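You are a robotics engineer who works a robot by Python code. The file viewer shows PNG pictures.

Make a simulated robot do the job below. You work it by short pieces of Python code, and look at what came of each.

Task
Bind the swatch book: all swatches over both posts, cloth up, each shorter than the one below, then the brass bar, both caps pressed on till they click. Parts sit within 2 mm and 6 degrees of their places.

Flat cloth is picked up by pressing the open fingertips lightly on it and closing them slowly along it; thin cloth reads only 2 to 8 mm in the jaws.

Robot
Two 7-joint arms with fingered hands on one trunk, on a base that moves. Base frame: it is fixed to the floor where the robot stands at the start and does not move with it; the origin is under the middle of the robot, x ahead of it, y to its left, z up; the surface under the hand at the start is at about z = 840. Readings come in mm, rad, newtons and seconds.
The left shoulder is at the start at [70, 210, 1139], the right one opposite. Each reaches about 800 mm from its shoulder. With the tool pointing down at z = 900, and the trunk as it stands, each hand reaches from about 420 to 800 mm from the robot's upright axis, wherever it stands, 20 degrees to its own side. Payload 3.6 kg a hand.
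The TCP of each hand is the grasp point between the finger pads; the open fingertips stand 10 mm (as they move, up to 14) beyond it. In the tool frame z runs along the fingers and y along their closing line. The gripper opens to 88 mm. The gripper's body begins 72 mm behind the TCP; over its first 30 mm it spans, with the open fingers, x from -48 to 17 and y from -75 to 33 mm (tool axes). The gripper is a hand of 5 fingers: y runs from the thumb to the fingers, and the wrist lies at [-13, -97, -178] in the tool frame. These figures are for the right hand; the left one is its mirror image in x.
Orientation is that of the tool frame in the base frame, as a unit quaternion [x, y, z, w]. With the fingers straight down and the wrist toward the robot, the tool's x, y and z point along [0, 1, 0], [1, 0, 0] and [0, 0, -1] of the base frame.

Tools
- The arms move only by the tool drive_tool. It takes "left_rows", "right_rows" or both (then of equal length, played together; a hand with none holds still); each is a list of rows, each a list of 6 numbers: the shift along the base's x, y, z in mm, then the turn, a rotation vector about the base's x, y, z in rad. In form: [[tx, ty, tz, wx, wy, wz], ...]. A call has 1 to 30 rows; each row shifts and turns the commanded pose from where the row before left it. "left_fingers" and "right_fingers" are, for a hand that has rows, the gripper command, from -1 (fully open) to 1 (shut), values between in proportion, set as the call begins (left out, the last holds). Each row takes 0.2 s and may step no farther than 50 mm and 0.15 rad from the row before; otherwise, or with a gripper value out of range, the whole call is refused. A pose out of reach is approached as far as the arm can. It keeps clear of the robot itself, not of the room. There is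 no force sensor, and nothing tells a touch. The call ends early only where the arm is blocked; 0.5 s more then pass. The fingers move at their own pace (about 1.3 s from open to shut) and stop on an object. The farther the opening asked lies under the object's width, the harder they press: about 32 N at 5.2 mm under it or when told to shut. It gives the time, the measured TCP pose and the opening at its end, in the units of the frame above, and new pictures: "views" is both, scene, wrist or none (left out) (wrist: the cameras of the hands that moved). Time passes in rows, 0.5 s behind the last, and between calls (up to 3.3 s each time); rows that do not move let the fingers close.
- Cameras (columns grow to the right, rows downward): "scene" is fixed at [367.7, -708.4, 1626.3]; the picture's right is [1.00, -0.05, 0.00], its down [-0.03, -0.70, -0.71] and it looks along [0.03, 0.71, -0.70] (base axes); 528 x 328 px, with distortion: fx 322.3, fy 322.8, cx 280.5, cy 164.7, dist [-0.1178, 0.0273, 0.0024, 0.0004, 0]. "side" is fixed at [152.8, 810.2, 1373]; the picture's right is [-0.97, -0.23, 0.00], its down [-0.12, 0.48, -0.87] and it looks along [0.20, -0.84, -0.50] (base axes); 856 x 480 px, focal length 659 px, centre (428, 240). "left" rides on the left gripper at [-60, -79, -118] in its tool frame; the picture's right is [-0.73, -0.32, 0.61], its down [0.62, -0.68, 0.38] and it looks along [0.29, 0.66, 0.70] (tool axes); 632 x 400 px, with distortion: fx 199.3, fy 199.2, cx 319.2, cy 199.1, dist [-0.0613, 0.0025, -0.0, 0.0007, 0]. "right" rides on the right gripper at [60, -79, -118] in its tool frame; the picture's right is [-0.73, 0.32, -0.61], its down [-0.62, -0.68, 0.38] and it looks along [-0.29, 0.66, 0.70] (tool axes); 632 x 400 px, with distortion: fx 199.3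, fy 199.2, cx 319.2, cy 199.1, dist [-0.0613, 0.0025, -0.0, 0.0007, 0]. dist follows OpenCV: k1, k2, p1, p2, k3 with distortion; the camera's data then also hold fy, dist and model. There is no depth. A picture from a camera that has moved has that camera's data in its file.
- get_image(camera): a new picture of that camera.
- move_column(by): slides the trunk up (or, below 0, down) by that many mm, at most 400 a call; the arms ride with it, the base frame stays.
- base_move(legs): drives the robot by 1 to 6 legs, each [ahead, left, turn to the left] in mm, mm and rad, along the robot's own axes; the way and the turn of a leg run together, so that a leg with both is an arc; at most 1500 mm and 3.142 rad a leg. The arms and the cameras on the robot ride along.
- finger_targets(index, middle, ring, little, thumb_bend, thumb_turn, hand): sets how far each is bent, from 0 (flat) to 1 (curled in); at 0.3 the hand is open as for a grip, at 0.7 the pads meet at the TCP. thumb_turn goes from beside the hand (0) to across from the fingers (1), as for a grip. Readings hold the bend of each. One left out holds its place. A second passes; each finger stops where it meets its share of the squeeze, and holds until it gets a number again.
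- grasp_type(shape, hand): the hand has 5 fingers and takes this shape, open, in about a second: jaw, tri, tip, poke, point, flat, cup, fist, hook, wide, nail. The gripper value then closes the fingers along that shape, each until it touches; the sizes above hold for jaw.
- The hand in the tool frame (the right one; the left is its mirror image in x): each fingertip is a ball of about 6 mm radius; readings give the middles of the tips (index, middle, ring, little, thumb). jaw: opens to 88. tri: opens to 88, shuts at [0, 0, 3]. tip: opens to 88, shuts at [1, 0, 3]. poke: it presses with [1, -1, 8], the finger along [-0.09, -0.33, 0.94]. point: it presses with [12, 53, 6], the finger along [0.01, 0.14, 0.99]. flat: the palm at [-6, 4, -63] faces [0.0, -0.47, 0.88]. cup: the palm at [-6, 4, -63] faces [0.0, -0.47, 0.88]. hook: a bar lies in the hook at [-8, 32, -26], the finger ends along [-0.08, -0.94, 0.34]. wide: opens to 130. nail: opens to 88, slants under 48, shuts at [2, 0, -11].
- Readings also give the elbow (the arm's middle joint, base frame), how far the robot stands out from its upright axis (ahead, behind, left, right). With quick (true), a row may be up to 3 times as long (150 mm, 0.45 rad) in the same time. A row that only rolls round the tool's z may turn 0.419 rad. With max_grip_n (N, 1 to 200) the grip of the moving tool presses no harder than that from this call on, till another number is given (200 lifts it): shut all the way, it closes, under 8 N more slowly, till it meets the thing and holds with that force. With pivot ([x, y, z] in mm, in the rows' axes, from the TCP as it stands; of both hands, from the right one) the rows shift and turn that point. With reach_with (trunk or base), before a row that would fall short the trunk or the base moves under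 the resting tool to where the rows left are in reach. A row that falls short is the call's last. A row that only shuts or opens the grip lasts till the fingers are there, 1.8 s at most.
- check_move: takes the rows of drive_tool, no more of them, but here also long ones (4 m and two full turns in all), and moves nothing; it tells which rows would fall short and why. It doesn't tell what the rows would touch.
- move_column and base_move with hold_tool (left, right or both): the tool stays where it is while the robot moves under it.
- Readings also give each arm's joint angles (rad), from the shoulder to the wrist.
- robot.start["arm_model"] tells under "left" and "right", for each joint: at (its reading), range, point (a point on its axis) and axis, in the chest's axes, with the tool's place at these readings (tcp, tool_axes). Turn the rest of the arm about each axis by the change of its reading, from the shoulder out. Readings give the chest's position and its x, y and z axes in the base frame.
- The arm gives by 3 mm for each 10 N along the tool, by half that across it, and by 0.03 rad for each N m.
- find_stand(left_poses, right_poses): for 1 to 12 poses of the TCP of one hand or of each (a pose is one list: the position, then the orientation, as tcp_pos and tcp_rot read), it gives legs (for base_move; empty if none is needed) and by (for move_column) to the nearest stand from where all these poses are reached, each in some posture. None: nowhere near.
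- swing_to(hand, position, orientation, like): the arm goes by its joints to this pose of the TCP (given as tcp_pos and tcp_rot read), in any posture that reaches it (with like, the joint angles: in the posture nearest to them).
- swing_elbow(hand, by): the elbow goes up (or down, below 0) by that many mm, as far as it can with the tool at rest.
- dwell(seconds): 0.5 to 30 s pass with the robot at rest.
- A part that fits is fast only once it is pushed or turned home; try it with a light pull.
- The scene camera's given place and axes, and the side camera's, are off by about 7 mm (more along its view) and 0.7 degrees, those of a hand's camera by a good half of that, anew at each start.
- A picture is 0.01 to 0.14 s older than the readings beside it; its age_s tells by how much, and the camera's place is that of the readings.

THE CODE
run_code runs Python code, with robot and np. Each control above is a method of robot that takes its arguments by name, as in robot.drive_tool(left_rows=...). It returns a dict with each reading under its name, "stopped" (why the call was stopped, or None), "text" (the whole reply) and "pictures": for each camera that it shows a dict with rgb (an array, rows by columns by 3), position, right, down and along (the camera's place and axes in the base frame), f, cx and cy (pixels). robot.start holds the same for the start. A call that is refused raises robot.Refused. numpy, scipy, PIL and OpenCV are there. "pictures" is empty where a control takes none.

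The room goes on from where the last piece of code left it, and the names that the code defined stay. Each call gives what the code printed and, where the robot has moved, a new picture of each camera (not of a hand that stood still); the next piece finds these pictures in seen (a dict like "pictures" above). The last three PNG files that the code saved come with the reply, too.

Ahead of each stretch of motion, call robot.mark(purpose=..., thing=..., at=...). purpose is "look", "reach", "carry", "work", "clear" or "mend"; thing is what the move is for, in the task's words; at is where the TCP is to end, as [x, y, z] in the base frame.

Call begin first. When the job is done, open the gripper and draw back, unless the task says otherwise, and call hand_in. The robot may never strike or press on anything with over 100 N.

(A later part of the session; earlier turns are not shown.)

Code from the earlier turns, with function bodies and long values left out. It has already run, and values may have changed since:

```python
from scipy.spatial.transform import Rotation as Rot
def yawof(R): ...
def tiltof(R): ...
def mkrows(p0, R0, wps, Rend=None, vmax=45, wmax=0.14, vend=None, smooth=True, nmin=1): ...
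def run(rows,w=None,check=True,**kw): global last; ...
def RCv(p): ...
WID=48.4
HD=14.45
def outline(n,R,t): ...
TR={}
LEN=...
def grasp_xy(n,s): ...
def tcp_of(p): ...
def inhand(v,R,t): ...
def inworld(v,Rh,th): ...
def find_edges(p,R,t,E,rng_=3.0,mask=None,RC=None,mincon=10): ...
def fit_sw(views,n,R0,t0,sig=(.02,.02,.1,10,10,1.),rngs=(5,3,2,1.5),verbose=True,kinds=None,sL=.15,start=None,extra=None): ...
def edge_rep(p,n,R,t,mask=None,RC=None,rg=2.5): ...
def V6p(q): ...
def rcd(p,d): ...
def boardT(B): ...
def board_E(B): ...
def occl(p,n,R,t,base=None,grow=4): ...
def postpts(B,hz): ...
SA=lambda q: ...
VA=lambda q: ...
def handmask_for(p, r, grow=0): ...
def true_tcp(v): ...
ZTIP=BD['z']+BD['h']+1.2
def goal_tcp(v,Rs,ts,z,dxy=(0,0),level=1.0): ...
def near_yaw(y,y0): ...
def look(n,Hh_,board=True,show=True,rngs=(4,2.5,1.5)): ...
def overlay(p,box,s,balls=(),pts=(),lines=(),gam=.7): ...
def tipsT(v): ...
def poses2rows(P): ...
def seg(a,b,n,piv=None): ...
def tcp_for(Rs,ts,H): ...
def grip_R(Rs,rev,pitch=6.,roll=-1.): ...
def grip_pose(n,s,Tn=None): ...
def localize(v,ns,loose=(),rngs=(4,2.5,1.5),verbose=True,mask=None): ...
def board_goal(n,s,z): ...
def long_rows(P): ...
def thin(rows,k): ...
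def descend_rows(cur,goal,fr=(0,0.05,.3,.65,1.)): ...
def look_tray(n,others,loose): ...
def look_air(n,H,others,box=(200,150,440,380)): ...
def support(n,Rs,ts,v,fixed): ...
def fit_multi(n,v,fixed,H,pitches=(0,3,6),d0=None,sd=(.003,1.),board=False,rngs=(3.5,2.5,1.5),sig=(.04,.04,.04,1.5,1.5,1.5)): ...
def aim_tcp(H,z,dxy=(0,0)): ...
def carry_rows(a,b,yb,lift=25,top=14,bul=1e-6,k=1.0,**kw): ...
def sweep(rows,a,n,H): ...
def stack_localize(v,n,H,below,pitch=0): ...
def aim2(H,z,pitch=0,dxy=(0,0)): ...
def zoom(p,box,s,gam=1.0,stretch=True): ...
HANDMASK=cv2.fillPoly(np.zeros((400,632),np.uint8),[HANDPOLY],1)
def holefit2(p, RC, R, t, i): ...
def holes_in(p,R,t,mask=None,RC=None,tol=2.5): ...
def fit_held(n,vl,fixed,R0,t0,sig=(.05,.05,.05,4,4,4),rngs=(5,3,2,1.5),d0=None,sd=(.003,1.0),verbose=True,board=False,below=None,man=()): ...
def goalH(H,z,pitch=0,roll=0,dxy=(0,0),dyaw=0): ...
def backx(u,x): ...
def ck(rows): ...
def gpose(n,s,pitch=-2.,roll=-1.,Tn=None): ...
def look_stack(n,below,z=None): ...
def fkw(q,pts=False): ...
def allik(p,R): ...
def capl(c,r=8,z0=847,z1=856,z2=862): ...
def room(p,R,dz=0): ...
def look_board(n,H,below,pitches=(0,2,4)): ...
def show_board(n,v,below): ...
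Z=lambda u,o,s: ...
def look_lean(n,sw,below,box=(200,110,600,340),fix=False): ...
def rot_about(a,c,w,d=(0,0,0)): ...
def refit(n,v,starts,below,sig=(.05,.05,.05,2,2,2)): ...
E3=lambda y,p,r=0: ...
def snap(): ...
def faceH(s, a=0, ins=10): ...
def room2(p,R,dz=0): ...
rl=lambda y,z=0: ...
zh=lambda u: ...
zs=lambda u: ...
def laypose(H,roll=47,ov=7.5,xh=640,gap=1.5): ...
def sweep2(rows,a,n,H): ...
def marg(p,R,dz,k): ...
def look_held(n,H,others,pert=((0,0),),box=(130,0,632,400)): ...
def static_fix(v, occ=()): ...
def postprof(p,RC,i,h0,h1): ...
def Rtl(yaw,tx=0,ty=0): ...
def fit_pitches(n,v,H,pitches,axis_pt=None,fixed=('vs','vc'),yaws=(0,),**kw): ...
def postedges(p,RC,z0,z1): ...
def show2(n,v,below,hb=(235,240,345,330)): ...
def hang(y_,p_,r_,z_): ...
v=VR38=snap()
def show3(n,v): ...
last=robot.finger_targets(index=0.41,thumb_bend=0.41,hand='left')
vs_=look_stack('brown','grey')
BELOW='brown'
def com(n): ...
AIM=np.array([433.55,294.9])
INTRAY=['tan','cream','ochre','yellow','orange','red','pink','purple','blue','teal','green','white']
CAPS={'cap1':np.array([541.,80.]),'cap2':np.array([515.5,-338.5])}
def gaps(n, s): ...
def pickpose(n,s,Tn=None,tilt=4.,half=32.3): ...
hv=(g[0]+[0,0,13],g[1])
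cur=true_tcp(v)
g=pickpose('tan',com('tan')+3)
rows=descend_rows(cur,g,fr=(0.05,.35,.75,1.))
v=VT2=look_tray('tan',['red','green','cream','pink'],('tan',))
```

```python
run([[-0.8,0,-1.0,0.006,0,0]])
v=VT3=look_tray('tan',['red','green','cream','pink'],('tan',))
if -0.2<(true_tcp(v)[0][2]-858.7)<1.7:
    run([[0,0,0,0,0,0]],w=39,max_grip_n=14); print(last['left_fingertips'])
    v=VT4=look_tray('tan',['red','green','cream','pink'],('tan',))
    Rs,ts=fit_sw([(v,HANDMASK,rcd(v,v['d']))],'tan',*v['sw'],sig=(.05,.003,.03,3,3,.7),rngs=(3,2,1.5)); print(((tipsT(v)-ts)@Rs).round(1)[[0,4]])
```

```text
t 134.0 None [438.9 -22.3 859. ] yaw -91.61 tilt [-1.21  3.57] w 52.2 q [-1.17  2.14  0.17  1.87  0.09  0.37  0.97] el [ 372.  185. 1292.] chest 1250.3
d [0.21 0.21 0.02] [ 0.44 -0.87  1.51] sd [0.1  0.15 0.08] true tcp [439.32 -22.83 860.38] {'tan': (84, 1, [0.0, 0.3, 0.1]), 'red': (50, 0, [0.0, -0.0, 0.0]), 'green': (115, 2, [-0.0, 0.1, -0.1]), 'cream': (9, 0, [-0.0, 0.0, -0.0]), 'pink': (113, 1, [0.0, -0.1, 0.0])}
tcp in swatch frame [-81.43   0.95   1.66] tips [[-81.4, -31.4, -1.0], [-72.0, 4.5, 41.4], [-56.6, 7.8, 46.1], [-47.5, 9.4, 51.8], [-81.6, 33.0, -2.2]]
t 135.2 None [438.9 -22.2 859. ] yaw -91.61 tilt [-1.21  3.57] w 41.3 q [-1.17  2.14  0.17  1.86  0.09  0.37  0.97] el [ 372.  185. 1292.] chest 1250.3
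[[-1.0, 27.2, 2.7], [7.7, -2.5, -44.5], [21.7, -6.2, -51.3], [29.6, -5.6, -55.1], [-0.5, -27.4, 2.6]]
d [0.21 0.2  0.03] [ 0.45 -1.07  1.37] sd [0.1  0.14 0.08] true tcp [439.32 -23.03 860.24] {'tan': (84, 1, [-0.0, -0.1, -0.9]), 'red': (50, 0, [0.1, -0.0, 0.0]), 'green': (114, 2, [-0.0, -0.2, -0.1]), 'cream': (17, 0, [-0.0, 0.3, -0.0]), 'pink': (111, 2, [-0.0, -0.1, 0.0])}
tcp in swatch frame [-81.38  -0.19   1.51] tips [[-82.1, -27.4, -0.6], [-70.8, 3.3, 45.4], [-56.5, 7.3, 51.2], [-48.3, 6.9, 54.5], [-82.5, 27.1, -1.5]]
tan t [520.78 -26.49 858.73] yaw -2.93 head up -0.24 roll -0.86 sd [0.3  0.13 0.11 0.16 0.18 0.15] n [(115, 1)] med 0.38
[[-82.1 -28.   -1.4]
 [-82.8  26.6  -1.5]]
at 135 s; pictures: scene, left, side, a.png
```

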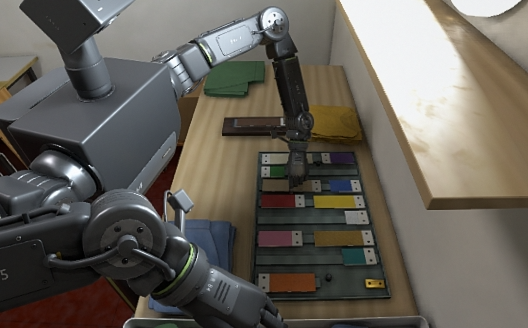

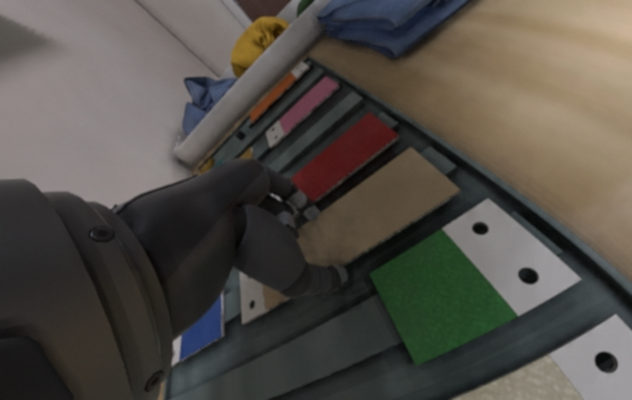

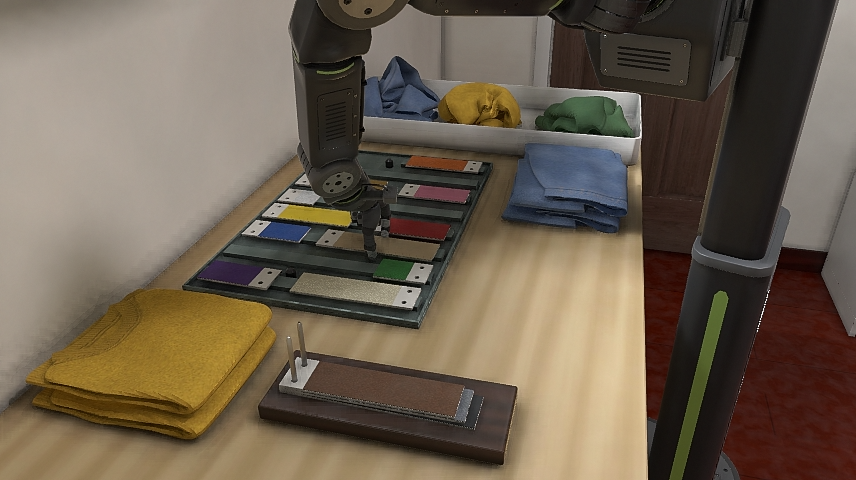

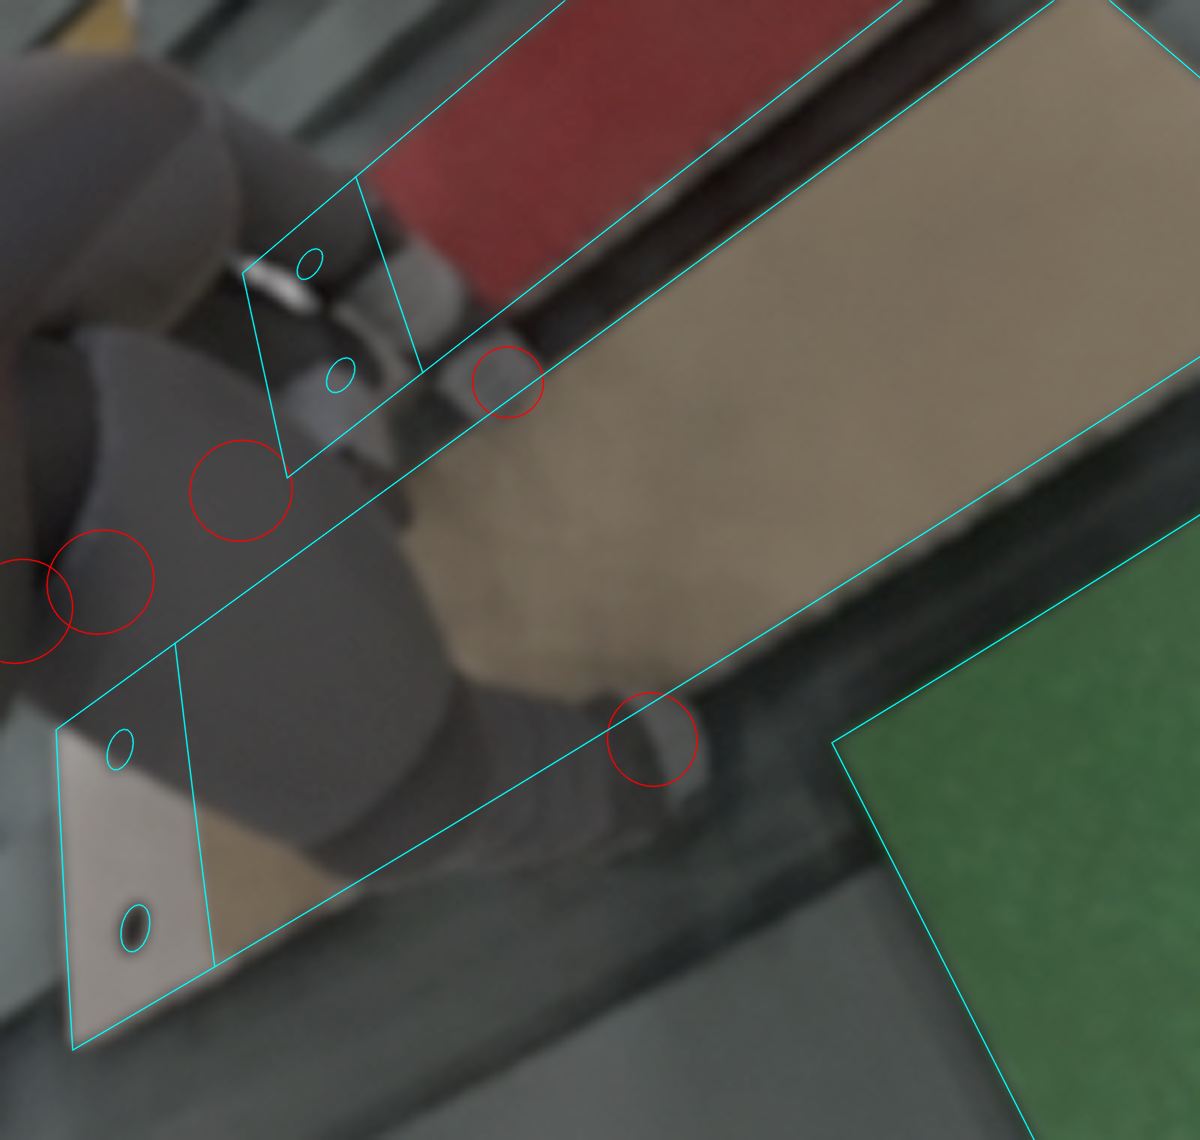

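```python
p,R=true_tcp(v); H=(R.T@Rs,R.T@(ts-p)); v['H']=H; cur=(p,R); INTRAY.remove('tan')
g=goalH(H,ZTIP+3+13,pitch=-1.5); print(g[0],yawof(g[1]),np.degrees(tiltof(g[1])))
rows=mkrows(cur[0],cur[1],[(cur[0][0],cur[0][1]+1,885,-91.6),(420,50,930,-91.5),(375,200,958,-91),(356,280,957,-90.5),(*g[0],near_yaw(yawof(g[1]),-90))],Rend=g[1],vmax=38)
print(len(rows)); print(sweep(rows,cur,'tan',H).round())
robot.mark(purpose='carry',thing='tan swatch',at=[float(x) for x in g[0]])
run(rows); print(last['left_fingertips'])
v=VT5=look_board('tan',H,BELOW,pitches=(-6,-3,0,3,6)); show2('tan',v,BELOW,(215,250,325,340))
```

```text
[352.12 295.92 954.22] -90.02353763431894 [-0.14  4.99  0.  ]
12
[[439. -23. 875. -92. 536. 870. 348. -17.]
 [437. -12. 901. -92. 534. 896. 346.  -7.]
 [429.  18. 919. -92. 526. 913. 338.  23.]
 [419.  52. 931. -91. 516. 925. 328.  57.]
 [409.  86. 940. -91. 506. 935. 318.  90.]
 [399. 120. 949. -91. 496. 943. 308. 124.]
 [388. 154. 955. -91. 485. 949. 297. 159.]
 [378. 189. 958. -91. 475. 952. 287. 194.]
 [369. 225. 958. -91. 466. 952. 278. 229.]
 [361. 261. 957. -91. 457. 951. 269. 264.]
 [355. 284. 957. -90. 451. 950. 264. 288.]
 [352. 296. 954. -90. 448. 948. 261. 299.]]
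t 138.2 None [351.6 297.7 952.4] yaw -89.89 tilt [-0.12  4.7 ] w 41.0 q [-0.15  2.01 -1.17  1.46  0.06  1.16  0.55] el [ 249.  261. 1356.] chest 1251.5
[[-1.0, 27.2, 2.7], [6.4, -2.2, -49.9], [21.0, -3.7, -54.9], [31.5, -5.0, -58.7], [0.2, -29.0, 2.0]]
tan score 238 (start -3) t [434.2  294.68 949.47] yaw -1.50 head up -1.86 roll 1.41 d [-0.04 -0.   -0.02] [ 0.74 -0.64  1.42]
   tcp in swatch frame [-81.78  -0.42   1.37] pitch in hand -2.93 tips [[-82.2, -27.7, -0.5], [-72.9, 3.5, 50.8], [-58.1, 5.5, 55.0], [-47.5, 7.2, 58.2], [-82.4, 28.5, -1.5]]
   off aim [ 0.6  -0.18] height of underside over tips 11.5 yaw err -0.26
at 138 s; pictures: scene, left, side, a.png
```

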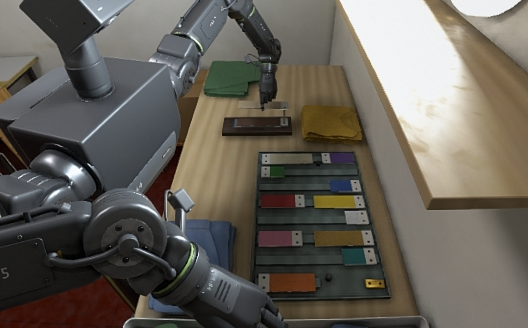

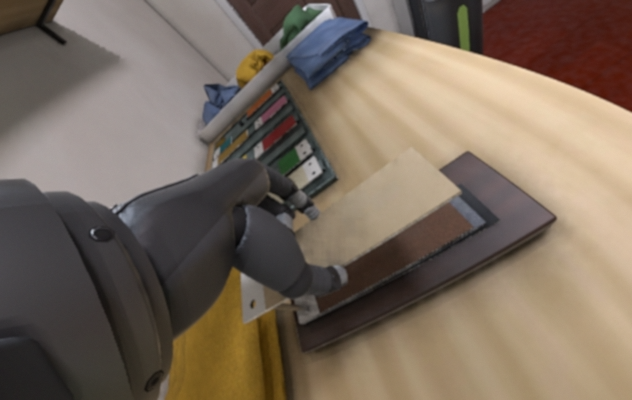

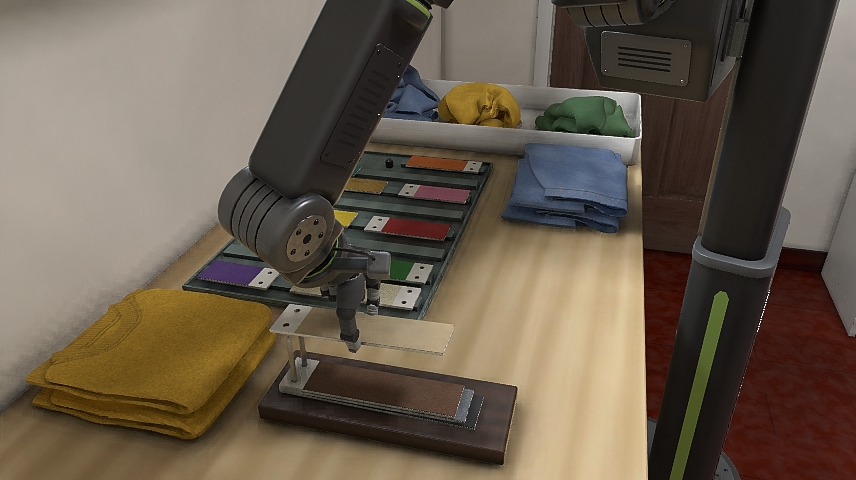

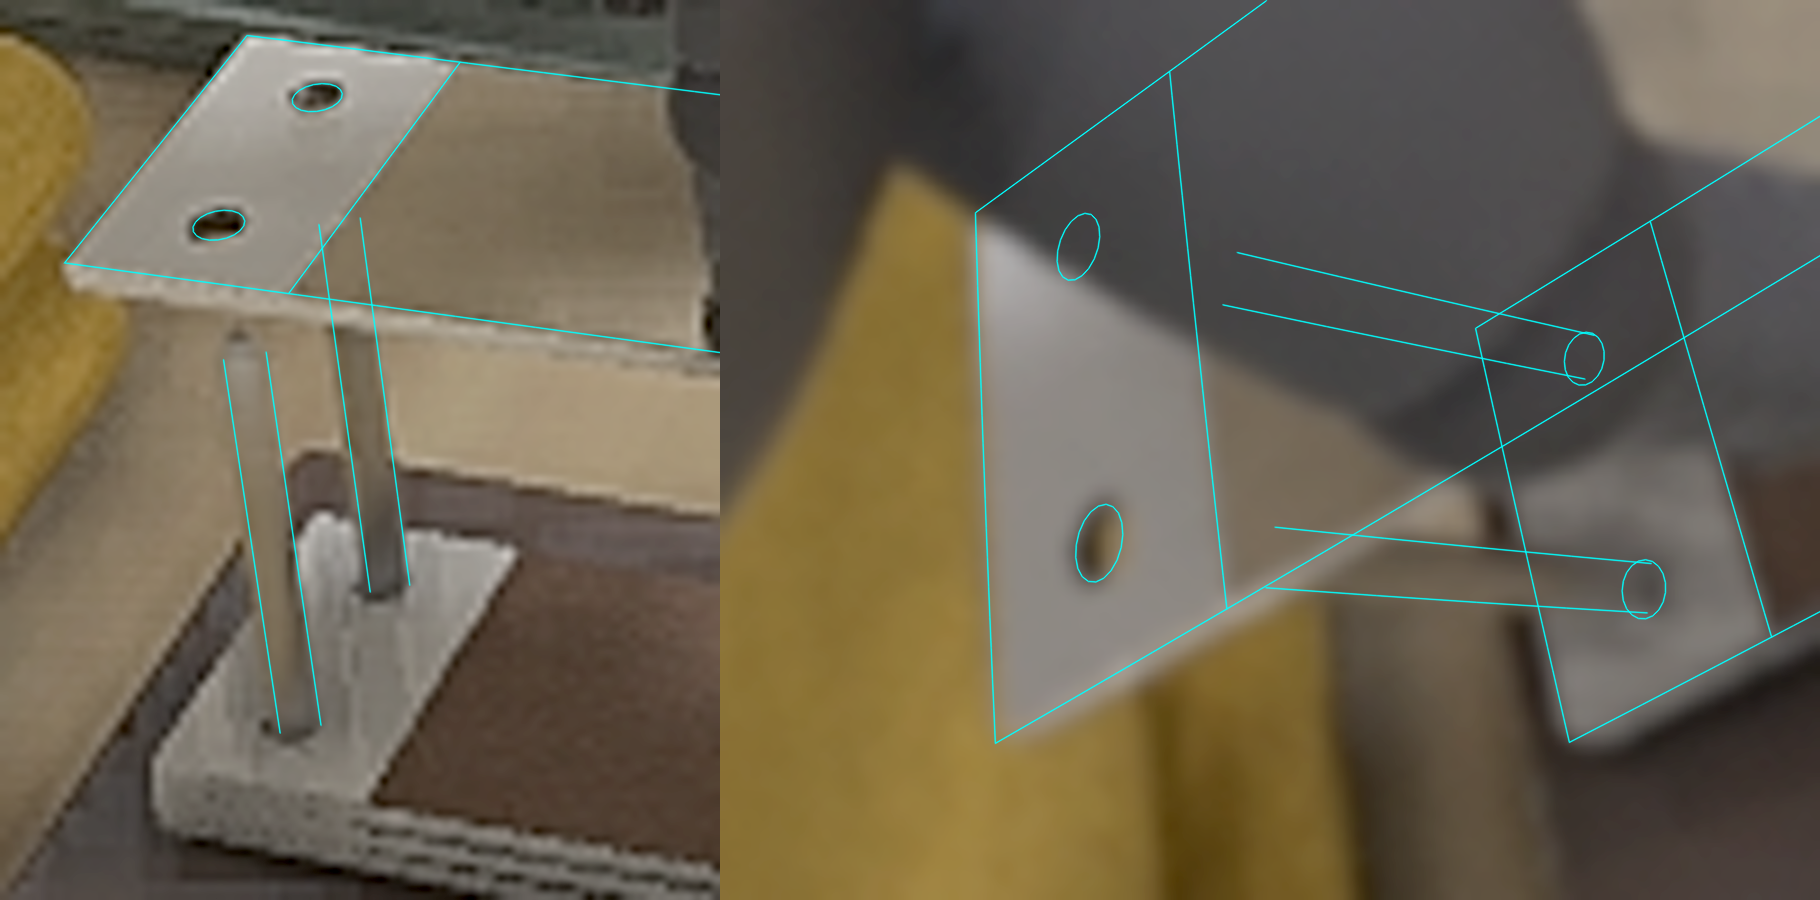

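```python
H=v['H']
run([[-0.6,0.2,-4,0,0,0],[0,0,-6,0,0,0],[0,0,-7,0,0,0],[0,0,-6,0,0,0]]); print(last['left_fingertips'])
v=VT6=look_board('tan',H,BELOW,pitches=(0,3,6,9)); show2('tan',v,BELOW,(215,250,325,340))
```

```text
t 139.6 None [352.3 297.4 929.2] yaw -89.89 tilt [-0.   4.7] w 41.0 q [-0.17  1.95 -1.15  1.43  0.03  1.13  0.55] el [ 253.  265. 1337.] chest 1251.5
[[-1.0, 27.2, 2.7], [6.4, -2.2, -49.9], [21.0, -3.7, -54.9], [31.5, -5.0, -58.7], [-1.1, -27.6, 3.1]]
tan score 215 (start 6) t [433.79 295.46 929.91] yaw -0.53 head up 1.15 roll 1.75 d [-0.01 -0.07 -0.11] [ 1.67 -1.84  0.53]
   tcp in swatch frame [-80.9   -0.51   1.45] pitch in hand -5.94 tips [[-82.0, -27.8, -0.3], [-69.4, 3.3, 50.3], [-54.4, 5.1, 53.7], [-43.5, 6.5, 56.4], [-82.5, 27.0, -2.4]]
   off aim [0.27 0.61] height of underside over tips -8.0 yaw err 0.70
at 140 s; pictures: scene, left, side, a.png
```

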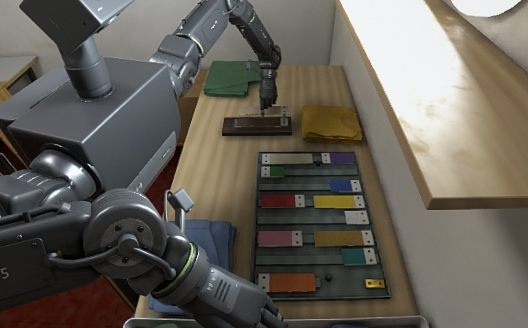

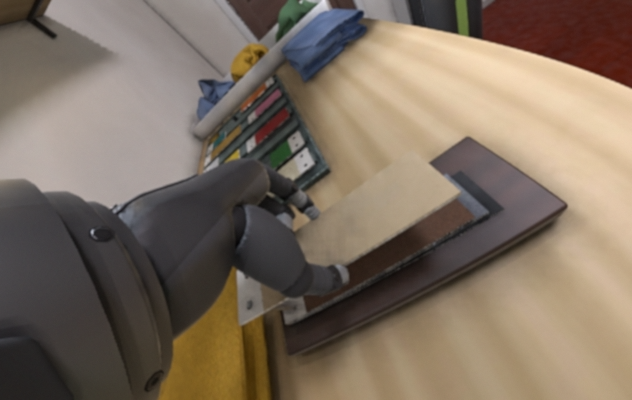

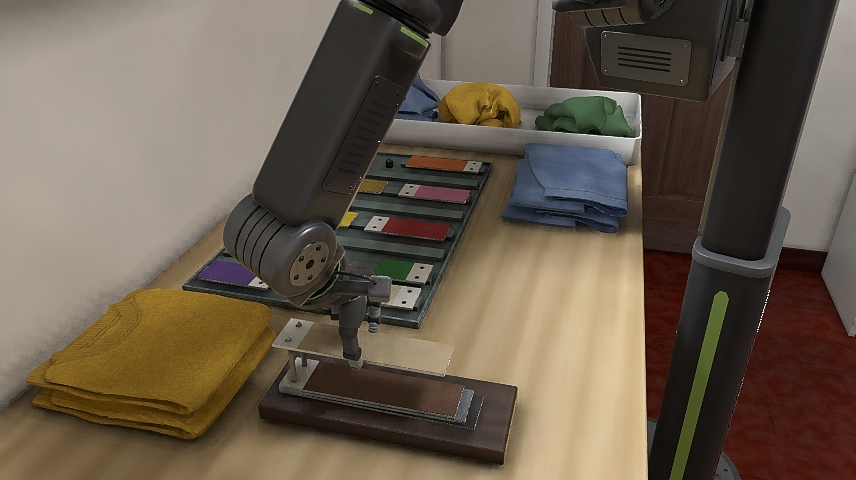

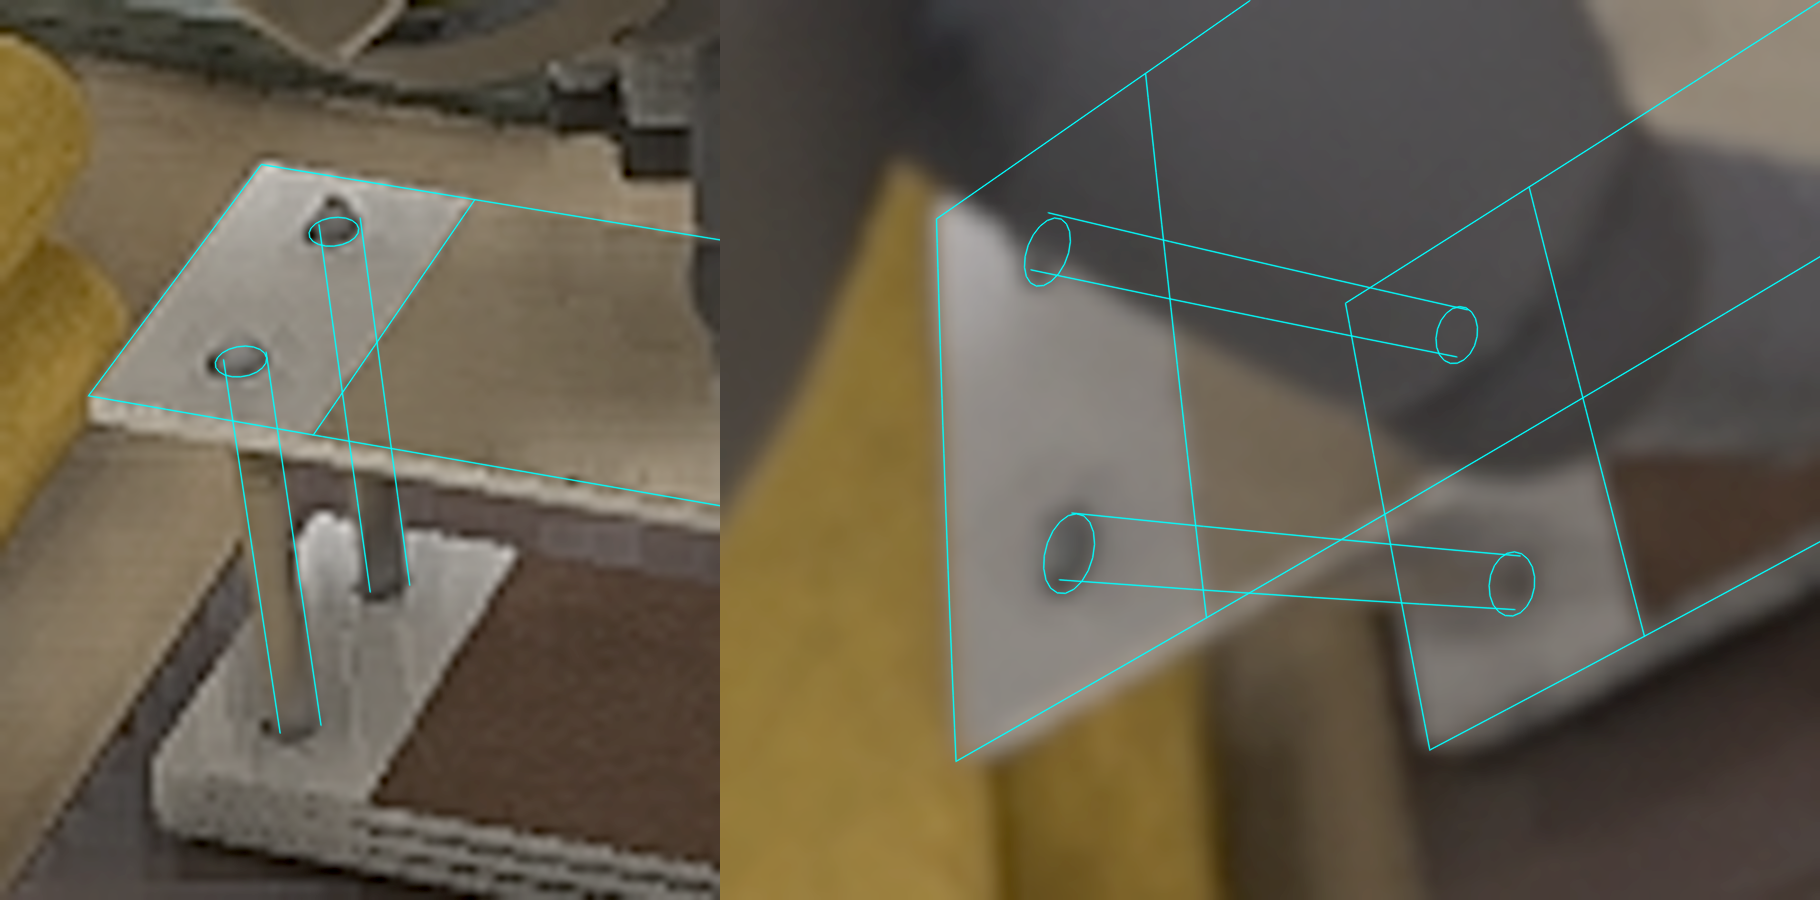

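```python
robot.mark(purpose='clear',thing='tan swatch',at=[352,296,930])
run([[0,0,0,0,0,0]],w=54)
vs_=look_stack('tan',BELOW)
```

```text
t 141.2 None [352.4 297.4 929.3] yaw -89.89 tilt [-0.   4.7] w 55.8 q [-0.17  1.95 -1.15  1.43  0.03  1.13  0.55] el [ 253.  265. 1337.] chest 1251.5
tan t [434.21 294.1  876.14] yaw -0.98 head up 0.08 roll 0.13 sd [0.15 0.16 0.2  0.18 0.3  0.25] n [(176, 0)] med 0.24
at 141 s; pictures: scene, left, side, a.png
```

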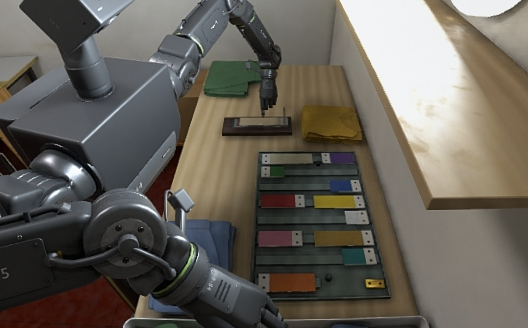

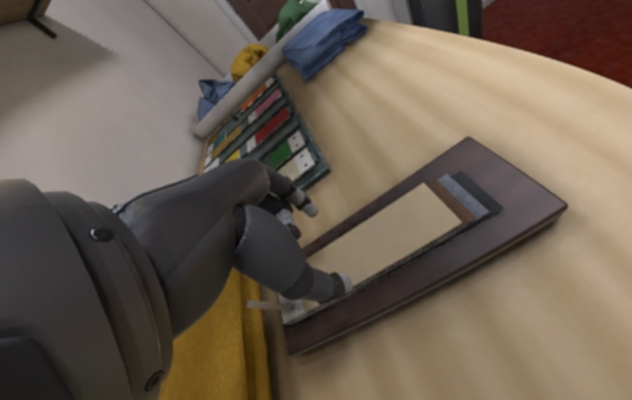

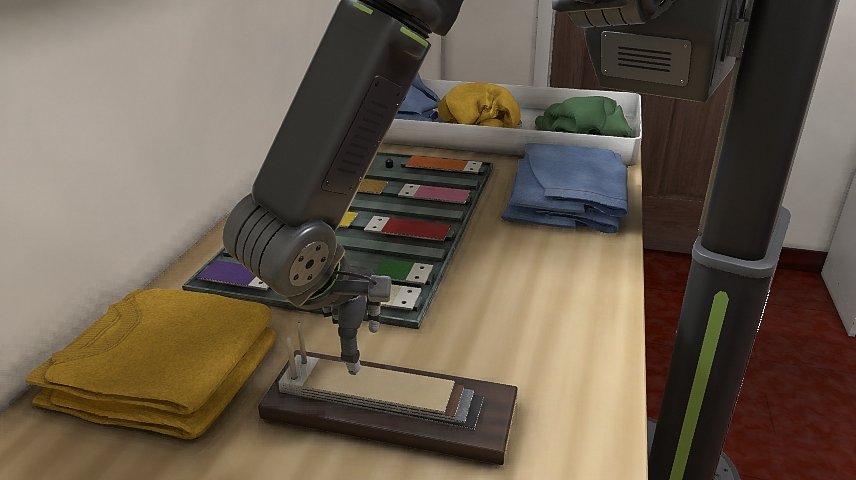

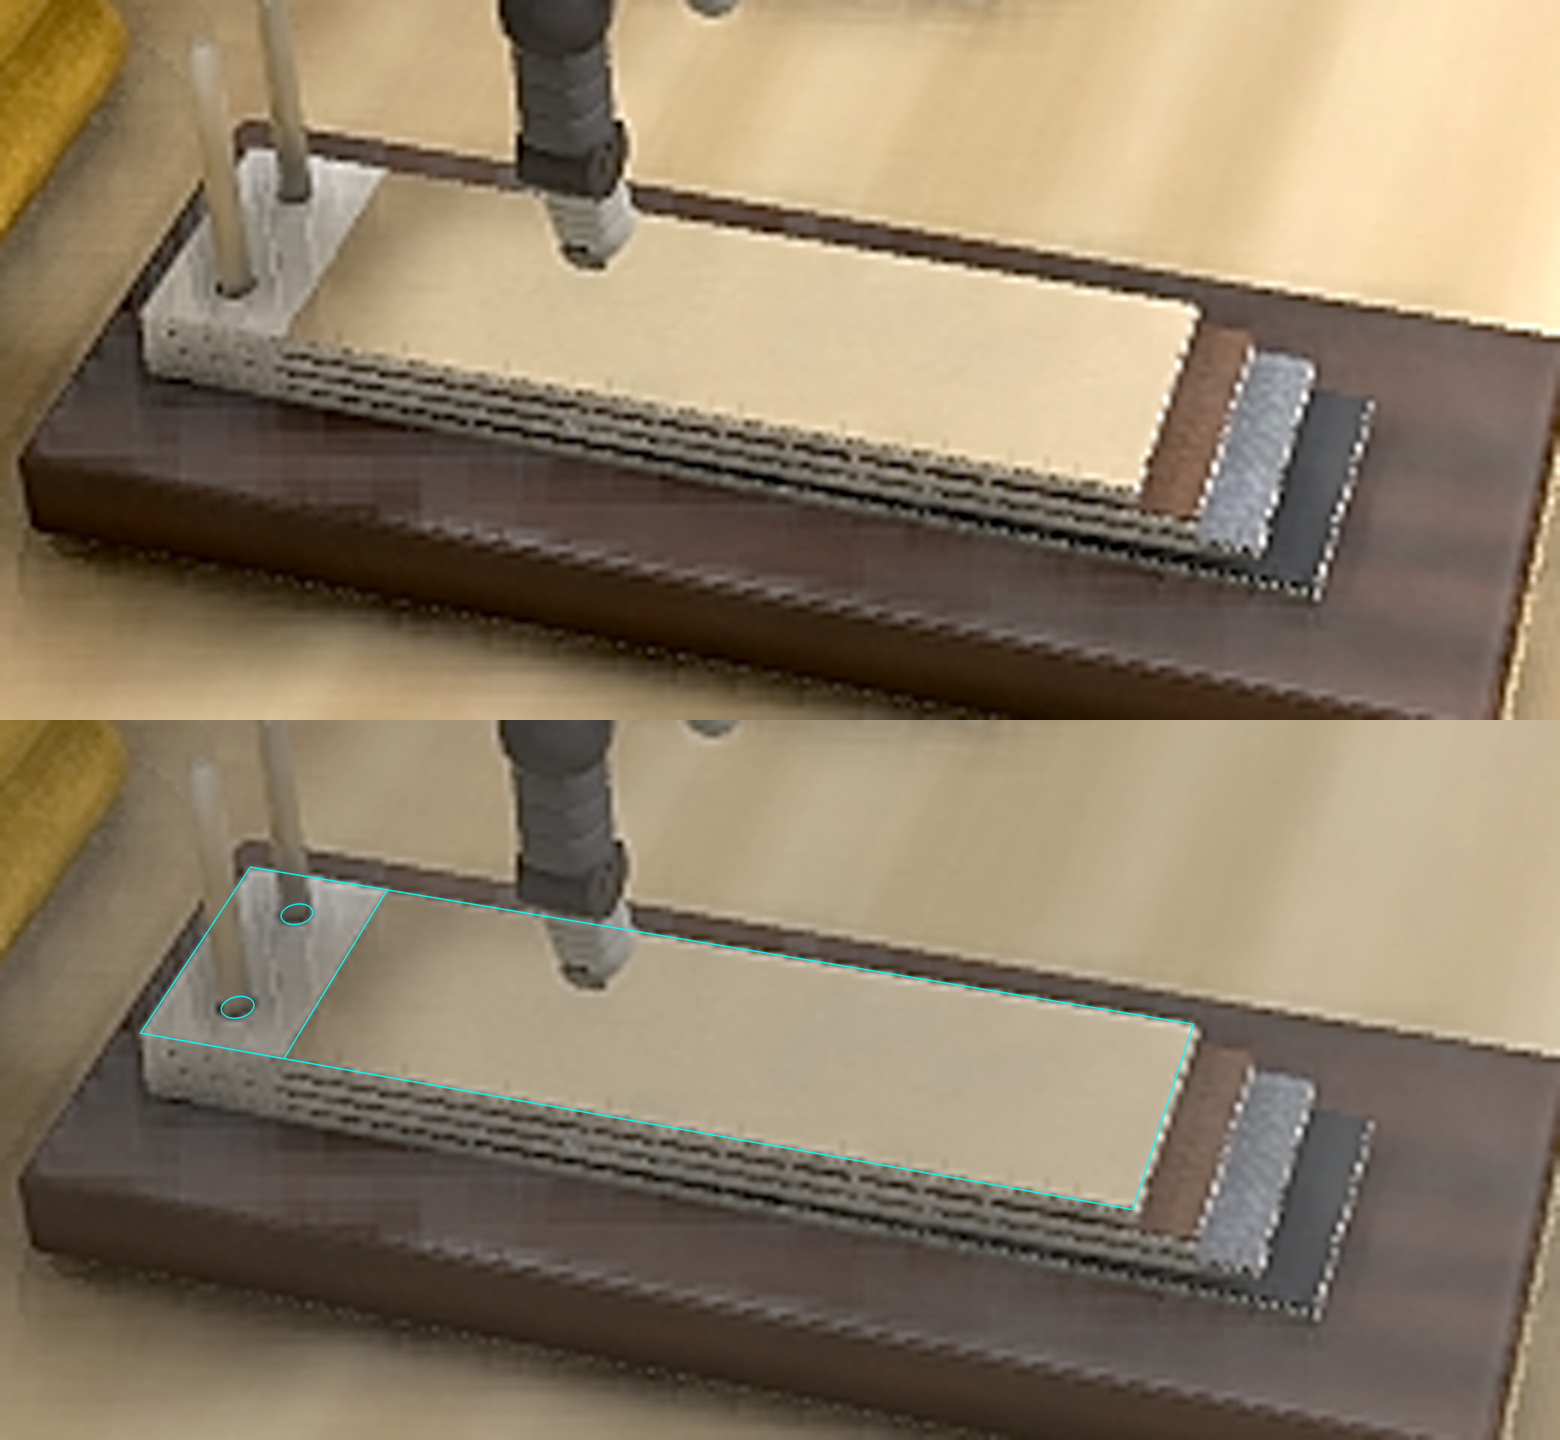

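```python
def stacked(n,vs_):
    global BELOW
    z=TR[BELOW][1][2]+3; Rs,ts=vs_['sw']; xy=ts[:2]+[0,(ts[2]-z)*1.0]; xy=AIM+np.clip(xy-AIM,-.55,.55)
    TR[n]=(E3(np.degrees(np.arctan2(Rs[1,0],Rs[0,0])),0,0),np.r_[xy,z]); BELOW=n
stacked('tan',vs_)
cur=true_tcp(VT6); Cp=np.array(last['chest position'])
n='cream'; g=pickpose(n,com(n)+2); Rs,ts=TR[n]; Hc=(g[1].T@Rs,g[1].T@(ts-g[0])); gb=goalH(Hc,ZTIP+3+11,pitch=-1.5); print(g[0],yawof(g[1]),np.degrees(tiltof(g[1])),gb[0],yawof(gb[1]),np.degrees(tiltof(gb[1])))
r1=mkrows(cur[0],cur[1],[(362,230,925,-90.5),(420,125,895,-91.5),(*g[0],near_yaw(yawof(g[1]),-90))],Rend=g[1],vmax=42)
print(ck(r1))
for yb in (90,-270):
  for bul in (1e-6,-40,40):
    r2=carry_rows(g,gb,yb,lift=25,top=10,bul=bul)
    print(yb,bul,len(r2),ck(thin(r1,2)+thin(r2,2)+[[0,0,-25,0,0,0]]))
for yb in (90,-270):
    r2=carry_rows(g,gb,yb,lift=25,top=10); p,R=g
    for i,r in enumerate(r2):
        p=p+r[:3]; R=Rot.from_rotvec(r[3:]).as_matrix()@R
        if i%4==3 or i==len(r2)-1: print(yb,p.round(),round(yawof(R)),[s_[:2]+s_[s_.index(' best'):] for s_ in room2(p,R)])
```

```text
[436.22 102.6  859.72] -91.628570662003 [-0.78  4.02 -0.  ] [357.81 296.53 951.92] 88.78518329187841 [ 0.85 -2.52 -0.  ]
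OK
90 1e-06 26 OK
90 -40 26 OK
90 40 26 OK
-270 1e-06 25 OK
-270 -40 25 OK
-270 40 25 OK
90 [460. 109. 912.] -72 ['k0 best 0.70 q [ 1.1  1.7 -1.7  1.8 -0.9  0.7  1.8] el [ 223.  291. 1251.]', 'k1 best 0.61 q [ 1.1  1.7 -1.7  1.8  2.2 -0.7 -1.3] el [ 223.  291. 1251.]', 'k2 best 0.38 q [-0.8  1.2  0.5  1.8 -1.3  1.   2. ] el [ 182.  288. 1166.]', 'k3 best 0.38 q [-0.8  1.2  0.5  1.8  1.8 -1.  -1.1] el [ 182.  288. 1166.]']
90 [490. 136. 939.] -41 ['k0 best 0.59 q [ 0.2  1.9 -0.9  1.9 -0.8  0.3  2.3] el [ 231.  280. 1319.]', 'k1 best 0.59 q [ 1.3  1.8 -1.8  1.9  1.8 -0.5 -0.5] el [ 189.  299. 1255.]', 'k2 best 0.33 q [-0.7  1.   0.6  1.9 -1.7  1.   2.7] el [ 147.  277. 1126.]', 'k3 best 0.38 q [-0.7  1.   0.6  1.9  1.4 -1.  -0.5] el [ 147.  277. 1126.]']
90 [494. 182. 960.] -10 ['k0 best 0.48 q [ 0.8  1.9 -1.4  2.  -2.1  0.4 -2.5] el [ 178.  296. 1305.]', 'k1 best 0.48 q [ 1.7  2.  -2.   2.   1.1 -0.7  0.4] el [ 142.  303. 1231.]', 'k2 best 0.33 q [2.  0.3 2.2 2.  2.1 1.1 0.7] el [ 419.   27. 1365.]', 'k3 best 0.34 q [-0.8  0.9  0.8  2.   1.1 -1.1  0.1] el [ 119.  271. 1114.]']
90 [478. 234. 962.] 21 ['k0 best 0.41 q [ 1.9  2.1 -2.2  2.1 -2.4  1.  -2.2] el [ 108.  297. 1191.]', 'k1 best 0.41 q [ 1.9  2.1 -2.2  2.1  0.8 -1.   1. ] el [ 108.  297. 1191.]', 'k2 best 0.40 q [1.9 0.2 2.2 2.1 2.4 1.  1. ] el [ 430.    3. 1340.]', 'k3 best 0.40 q [ 1.9  0.2  2.2  2.1 -0.8 -1.  -2.1] el [ 430.    3. 1340.]']
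90 [433. 276. 962.] 51 ['k0 best 0.33 q [ 1.2  2.  -1.7  2.2 -2.5  1.1 -1.3] el [ 128.  301. 1289.]', 'k1 best 0.33 q [ 1.2  2.  -1.7  2.2  0.6 -1.1  1.8] el [ 128.  301. 1289.]', 'k2 best 0.33 q [1.7 0.1 2.  2.2 2.5 0.9 1.6] el [ 440.  -42. 1270.]', 'k3 best 0.33 q [ 2.1  0.4  2.2  2.2 -0.5 -0.7 -2.1] el [ 416.   38. 1370.]']
90 [372. 294. 961.] 82 ['k0 best 0.26 q [ 0.5  2.1 -1.4  2.3 -2.4  1.1 -0.7] el [ 168.  283. 1357.]', 'k1 best 0.26 q [ 0.5  2.1 -1.4  2.3  0.8 -1.1  2.5] el [ 168.  283. 1357.]', 'k2 best 0.26 q [ 2.6  0.7  2.2  2.3 -2.5  0.7  0. ] el [ 316.  173. 1427.]', 'k3 best 0.26 q [ 2.4  0.6  2.3  2.3  0.4 -0.5 -2.7] el [ 360.  123. 1418.]']
90 [358. 297. 952.] 89 ['k0 best 0.26 q [ 0.4  2.1 -1.3  2.3 -2.3  1.1 -0.5] el [ 183.  278. 1364.]', 'k1 best 0.26 q [ 0.4  2.1 -1.3  2.3  0.8 -1.1  2.6] el [ 183.  278. 1364.]', 'k2 best 0.26 q [ 2.6  0.8  2.3  2.3 -2.4  0.7  0.1] el [ 317.  179. 1419.]', 'k3 best 0.26 q [ 2.4  0.6  2.3  2.3  0.5 -0.5 -2.7] el [ 362.  129. 1411.]']
-270 [393. 112. 913.] -112 ['k0 best 0.58 q [-0.5  2.  -0.4  1.8 -0.4  0.8  0.9] el [ 294.  247. 1329.]', 'k1 best 0.43 q [ 0.1  1.7 -0.8  1.8  2.4 -1.  -2. ] el [ 247.  281. 1280.]', 'k2 best 0.15 q [ 1.9  0.4  2.4  1.8  1.   1.2 -0.2] el [ 430.   35. 1329.]', 'k3 best 0.14 q [-1.   1.3  0.6  1.8  2.  -1.3 -1.7] el [ 198.  293. 1200.]']
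-270 [335. 143. 941.] -144 ['k0 best 0.43 q [-0.4  2.1 -0.6  2.  -0.5  0.9  0.5] el [ 300.  224. 1377.]', 'k1 best 0.38 q [-0.3  2.  -0.6  2.   2.5 -1.  -2.5] el [ 274.  249. 1358.]', 'k2 best 0.27 q [ 1.9  0.2  2.3  2.   0.8  1.1 -0.7] el [ 432.   -6. 1333.]', 'k3 best 0.27 q [ 1.9  0.2  2.3  2.  -2.3 -1.1  2.4] el [ 432.   -6. 1333.]']
-270 [302. 193. 961.] -176 ['k0 best 0.38 q [-0.3  2.2 -0.7  2.1 -0.9  1.   0.3] el [ 278.  225. 1400.]', 'k1 best 0.22 q [-0.1  2.1 -0.8  2.1  2.1 -1.2 -2.8] el [ 250.  251. 1380.]', 'k2 best 0.41 q [ 1.8  0.1  2.1  2.1  0.9  1.  -1.3] el [ 434.  -50. 1305.]', 'k3 best 0.41 q [ 1.8  0.1  2.1  2.1 -2.3 -1.   1.8] el [ 434.  -50. 1305.]']
-270 [301. 246. 962.] 152 ['k0 best 0.34 q [-0.2  2.2 -0.8  2.2 -1.4  1.1  0. ] el [ 262.  230. 1405.]', 'k1 best 0.06 q [-0.7  2.5 -0.8  2.2  2.2 -0.6  2.9] el [ 347.  135. 1426.]', 'k2 best 0.34 q [ 2.   0.2  2.2  2.2  0.5  0.4 -1.5] el [ 424.   -3. 1357.]', 'k3 best 0.34 q [ 1.9  0.2  2.2  2.2 -2.5 -0.5  1.5] el [ 429.  -18. 1342.]']
-270 [322. 284. 962.] 120 ['k0 best 0.28 q [ 0.   2.1 -1.   2.2 -1.9  1.1 -0.2] el [ 229.  250. 1397.]', 'k1 best 0.10 q [ 0.3  2.1 -1.2  2.2  1.2 -1.3  2.9] el [ 198.  271. 1373.]', 'k2 best 0.28 q [ 2.3  0.5  2.3  2.2 -1.7  0.2  0.1] el [ 388.   77. 1407.]', 'k3 best 0.28 q [ 2.1  0.3  2.2  2.2 -0.2 -0.  -1.3] el [ 416.   26. 1373.]']
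-270 [356. 296. 960.] 90 ['k0 best 0.25 q [ 0.4  2.1 -1.3  2.3 -2.3  1.1 -0.5] el [ 182.  276. 1371.]', 'k1 best 0.25 q [ 0.4  2.1 -1.3  2.3  0.8 -1.1  2.6] el [ 182.  276. 1371.]', 'k2 best 0.25 q [ 2.6  0.7  2.2  2.3 -2.4  0.7  0.1] el [ 315.  174. 1426.]', 'k3 best 0.25 q [ 2.4  0.6  2.3  2.3  0.5 -0.5 -2.7] el [ 359.  125. 1418.]']
-270 [358. 297. 952.] 89 ['k0 best 0.26 q [ 0.4  2.1 -1.3  2.3 -2.3  1.1 -0.5] el [ 183.  278. 1364.]', 'k1 best 0.26 q [ 0.4  2.1 -1.3  2.3  0.8 -1.1  2.6] el [ 183.  278. 1364.]', 'k2 best 0.26 q [ 2.6  0.8  2.3  2.3 -2.4  0.7  0.1] el [ 317.  179. 1419.]', 'k3 best 0.26 q [ 2.4  0.6  2.3  2.3  0.5 -0.5 -2.7] el [ 362.  129. 1411.]']
at 141 s; pictures: scene, side
```

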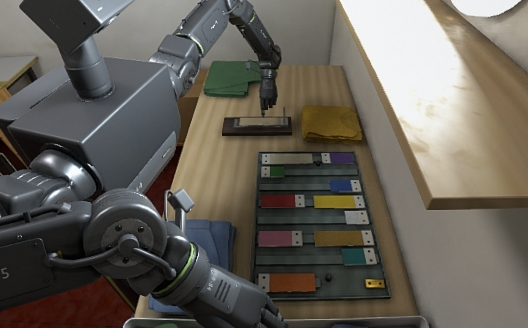

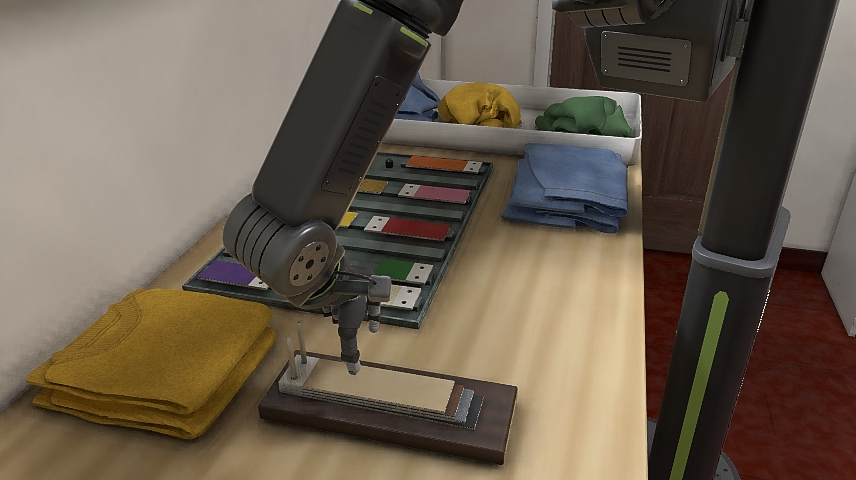

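```python
def goto_pick(n,cur,via,s=None,w=52,others=(),vmax=44,hz=12,yend=-90,tilt=4.):
    s=com(n)+2 if s is None else s
    g=pickpose(n,s,tilt=tilt); hv=g[0]+[0,0,hz]
    robot.mark(purpose='reach',thing=n+' swatch',at=[float(x) for x in g[0]])
    y0=near_yaw(yawof(cur[1]),via[0][3]) if via else None
    rows=mkrows(cur[0],cur[1],list(via)+[(*hv,near_yaw(yawof(g[1]),yend))],Rend=g[1],vmax=vmax); print(len(rows),'rows')
    run(rows,w=w)
    return look_tray(n,list(others),(n,))
def go_down(n,v,s=None,others=(),tilt=4.):
    s=com(n)+2 if s is None else s
    cur=true_tcp(v); TR[n]=v['sw']; g=pickpose(n,s,tilt=tilt); print('move',g[0]-cur[0])
    run(descend_rows(cur,(g[0]+[0,0,-0.3],g[1]),fr=(0.1,.45,.8,1.)))
    return look_tray(n,list(others),(n,))
v=VC1=goto_pick('cream',cur,[(362,230,925,-90.5),(420,127,897,-91.5)],others=['green','red','pink','blue','purple'])
```

```text
7 rows
t 143.2 None [436.1 101.8 870.1] yaw -91.38 tilt [-0.86  4.37] w 52.9 q [-0.81  1.87 -0.16  1.71 -0.25  0.69  1.07] el [ 303.  249. 1285.] chest 1247.4
d [0.16 0.27 0.14] [-0.25 -0.46  2.  ] sd [0.2  0.27 0.15] true tcp [436.05 102.7  871.63] {'cream': (106, 2, [0.0, 0.8, 0.6]), 'green': (81, 2, [-0.0, 0.1, 0.0]), 'red': (99, 2, [-0.0, -0.1, 0.1]), 'pink': (110, 0, [0.0, 0.0, -0.0]), 'blue': (0, 0, [-0.0, 0.0, 0.0]), 'purple': (30, 0, [0.0, -0.0, -0.0])}
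tcp in swatch frame [-75.66   1.46  12.91] tips [[-75.0, 33.1, 9.8], [-85.7, -1.7, 51.6], [-100.0, -4.4, 57.2], [-110.9, -5.6, 61.9], [-75.3, -32.1, 9.6]]
at 143 s; pictures: scene, left, side, a.png
```

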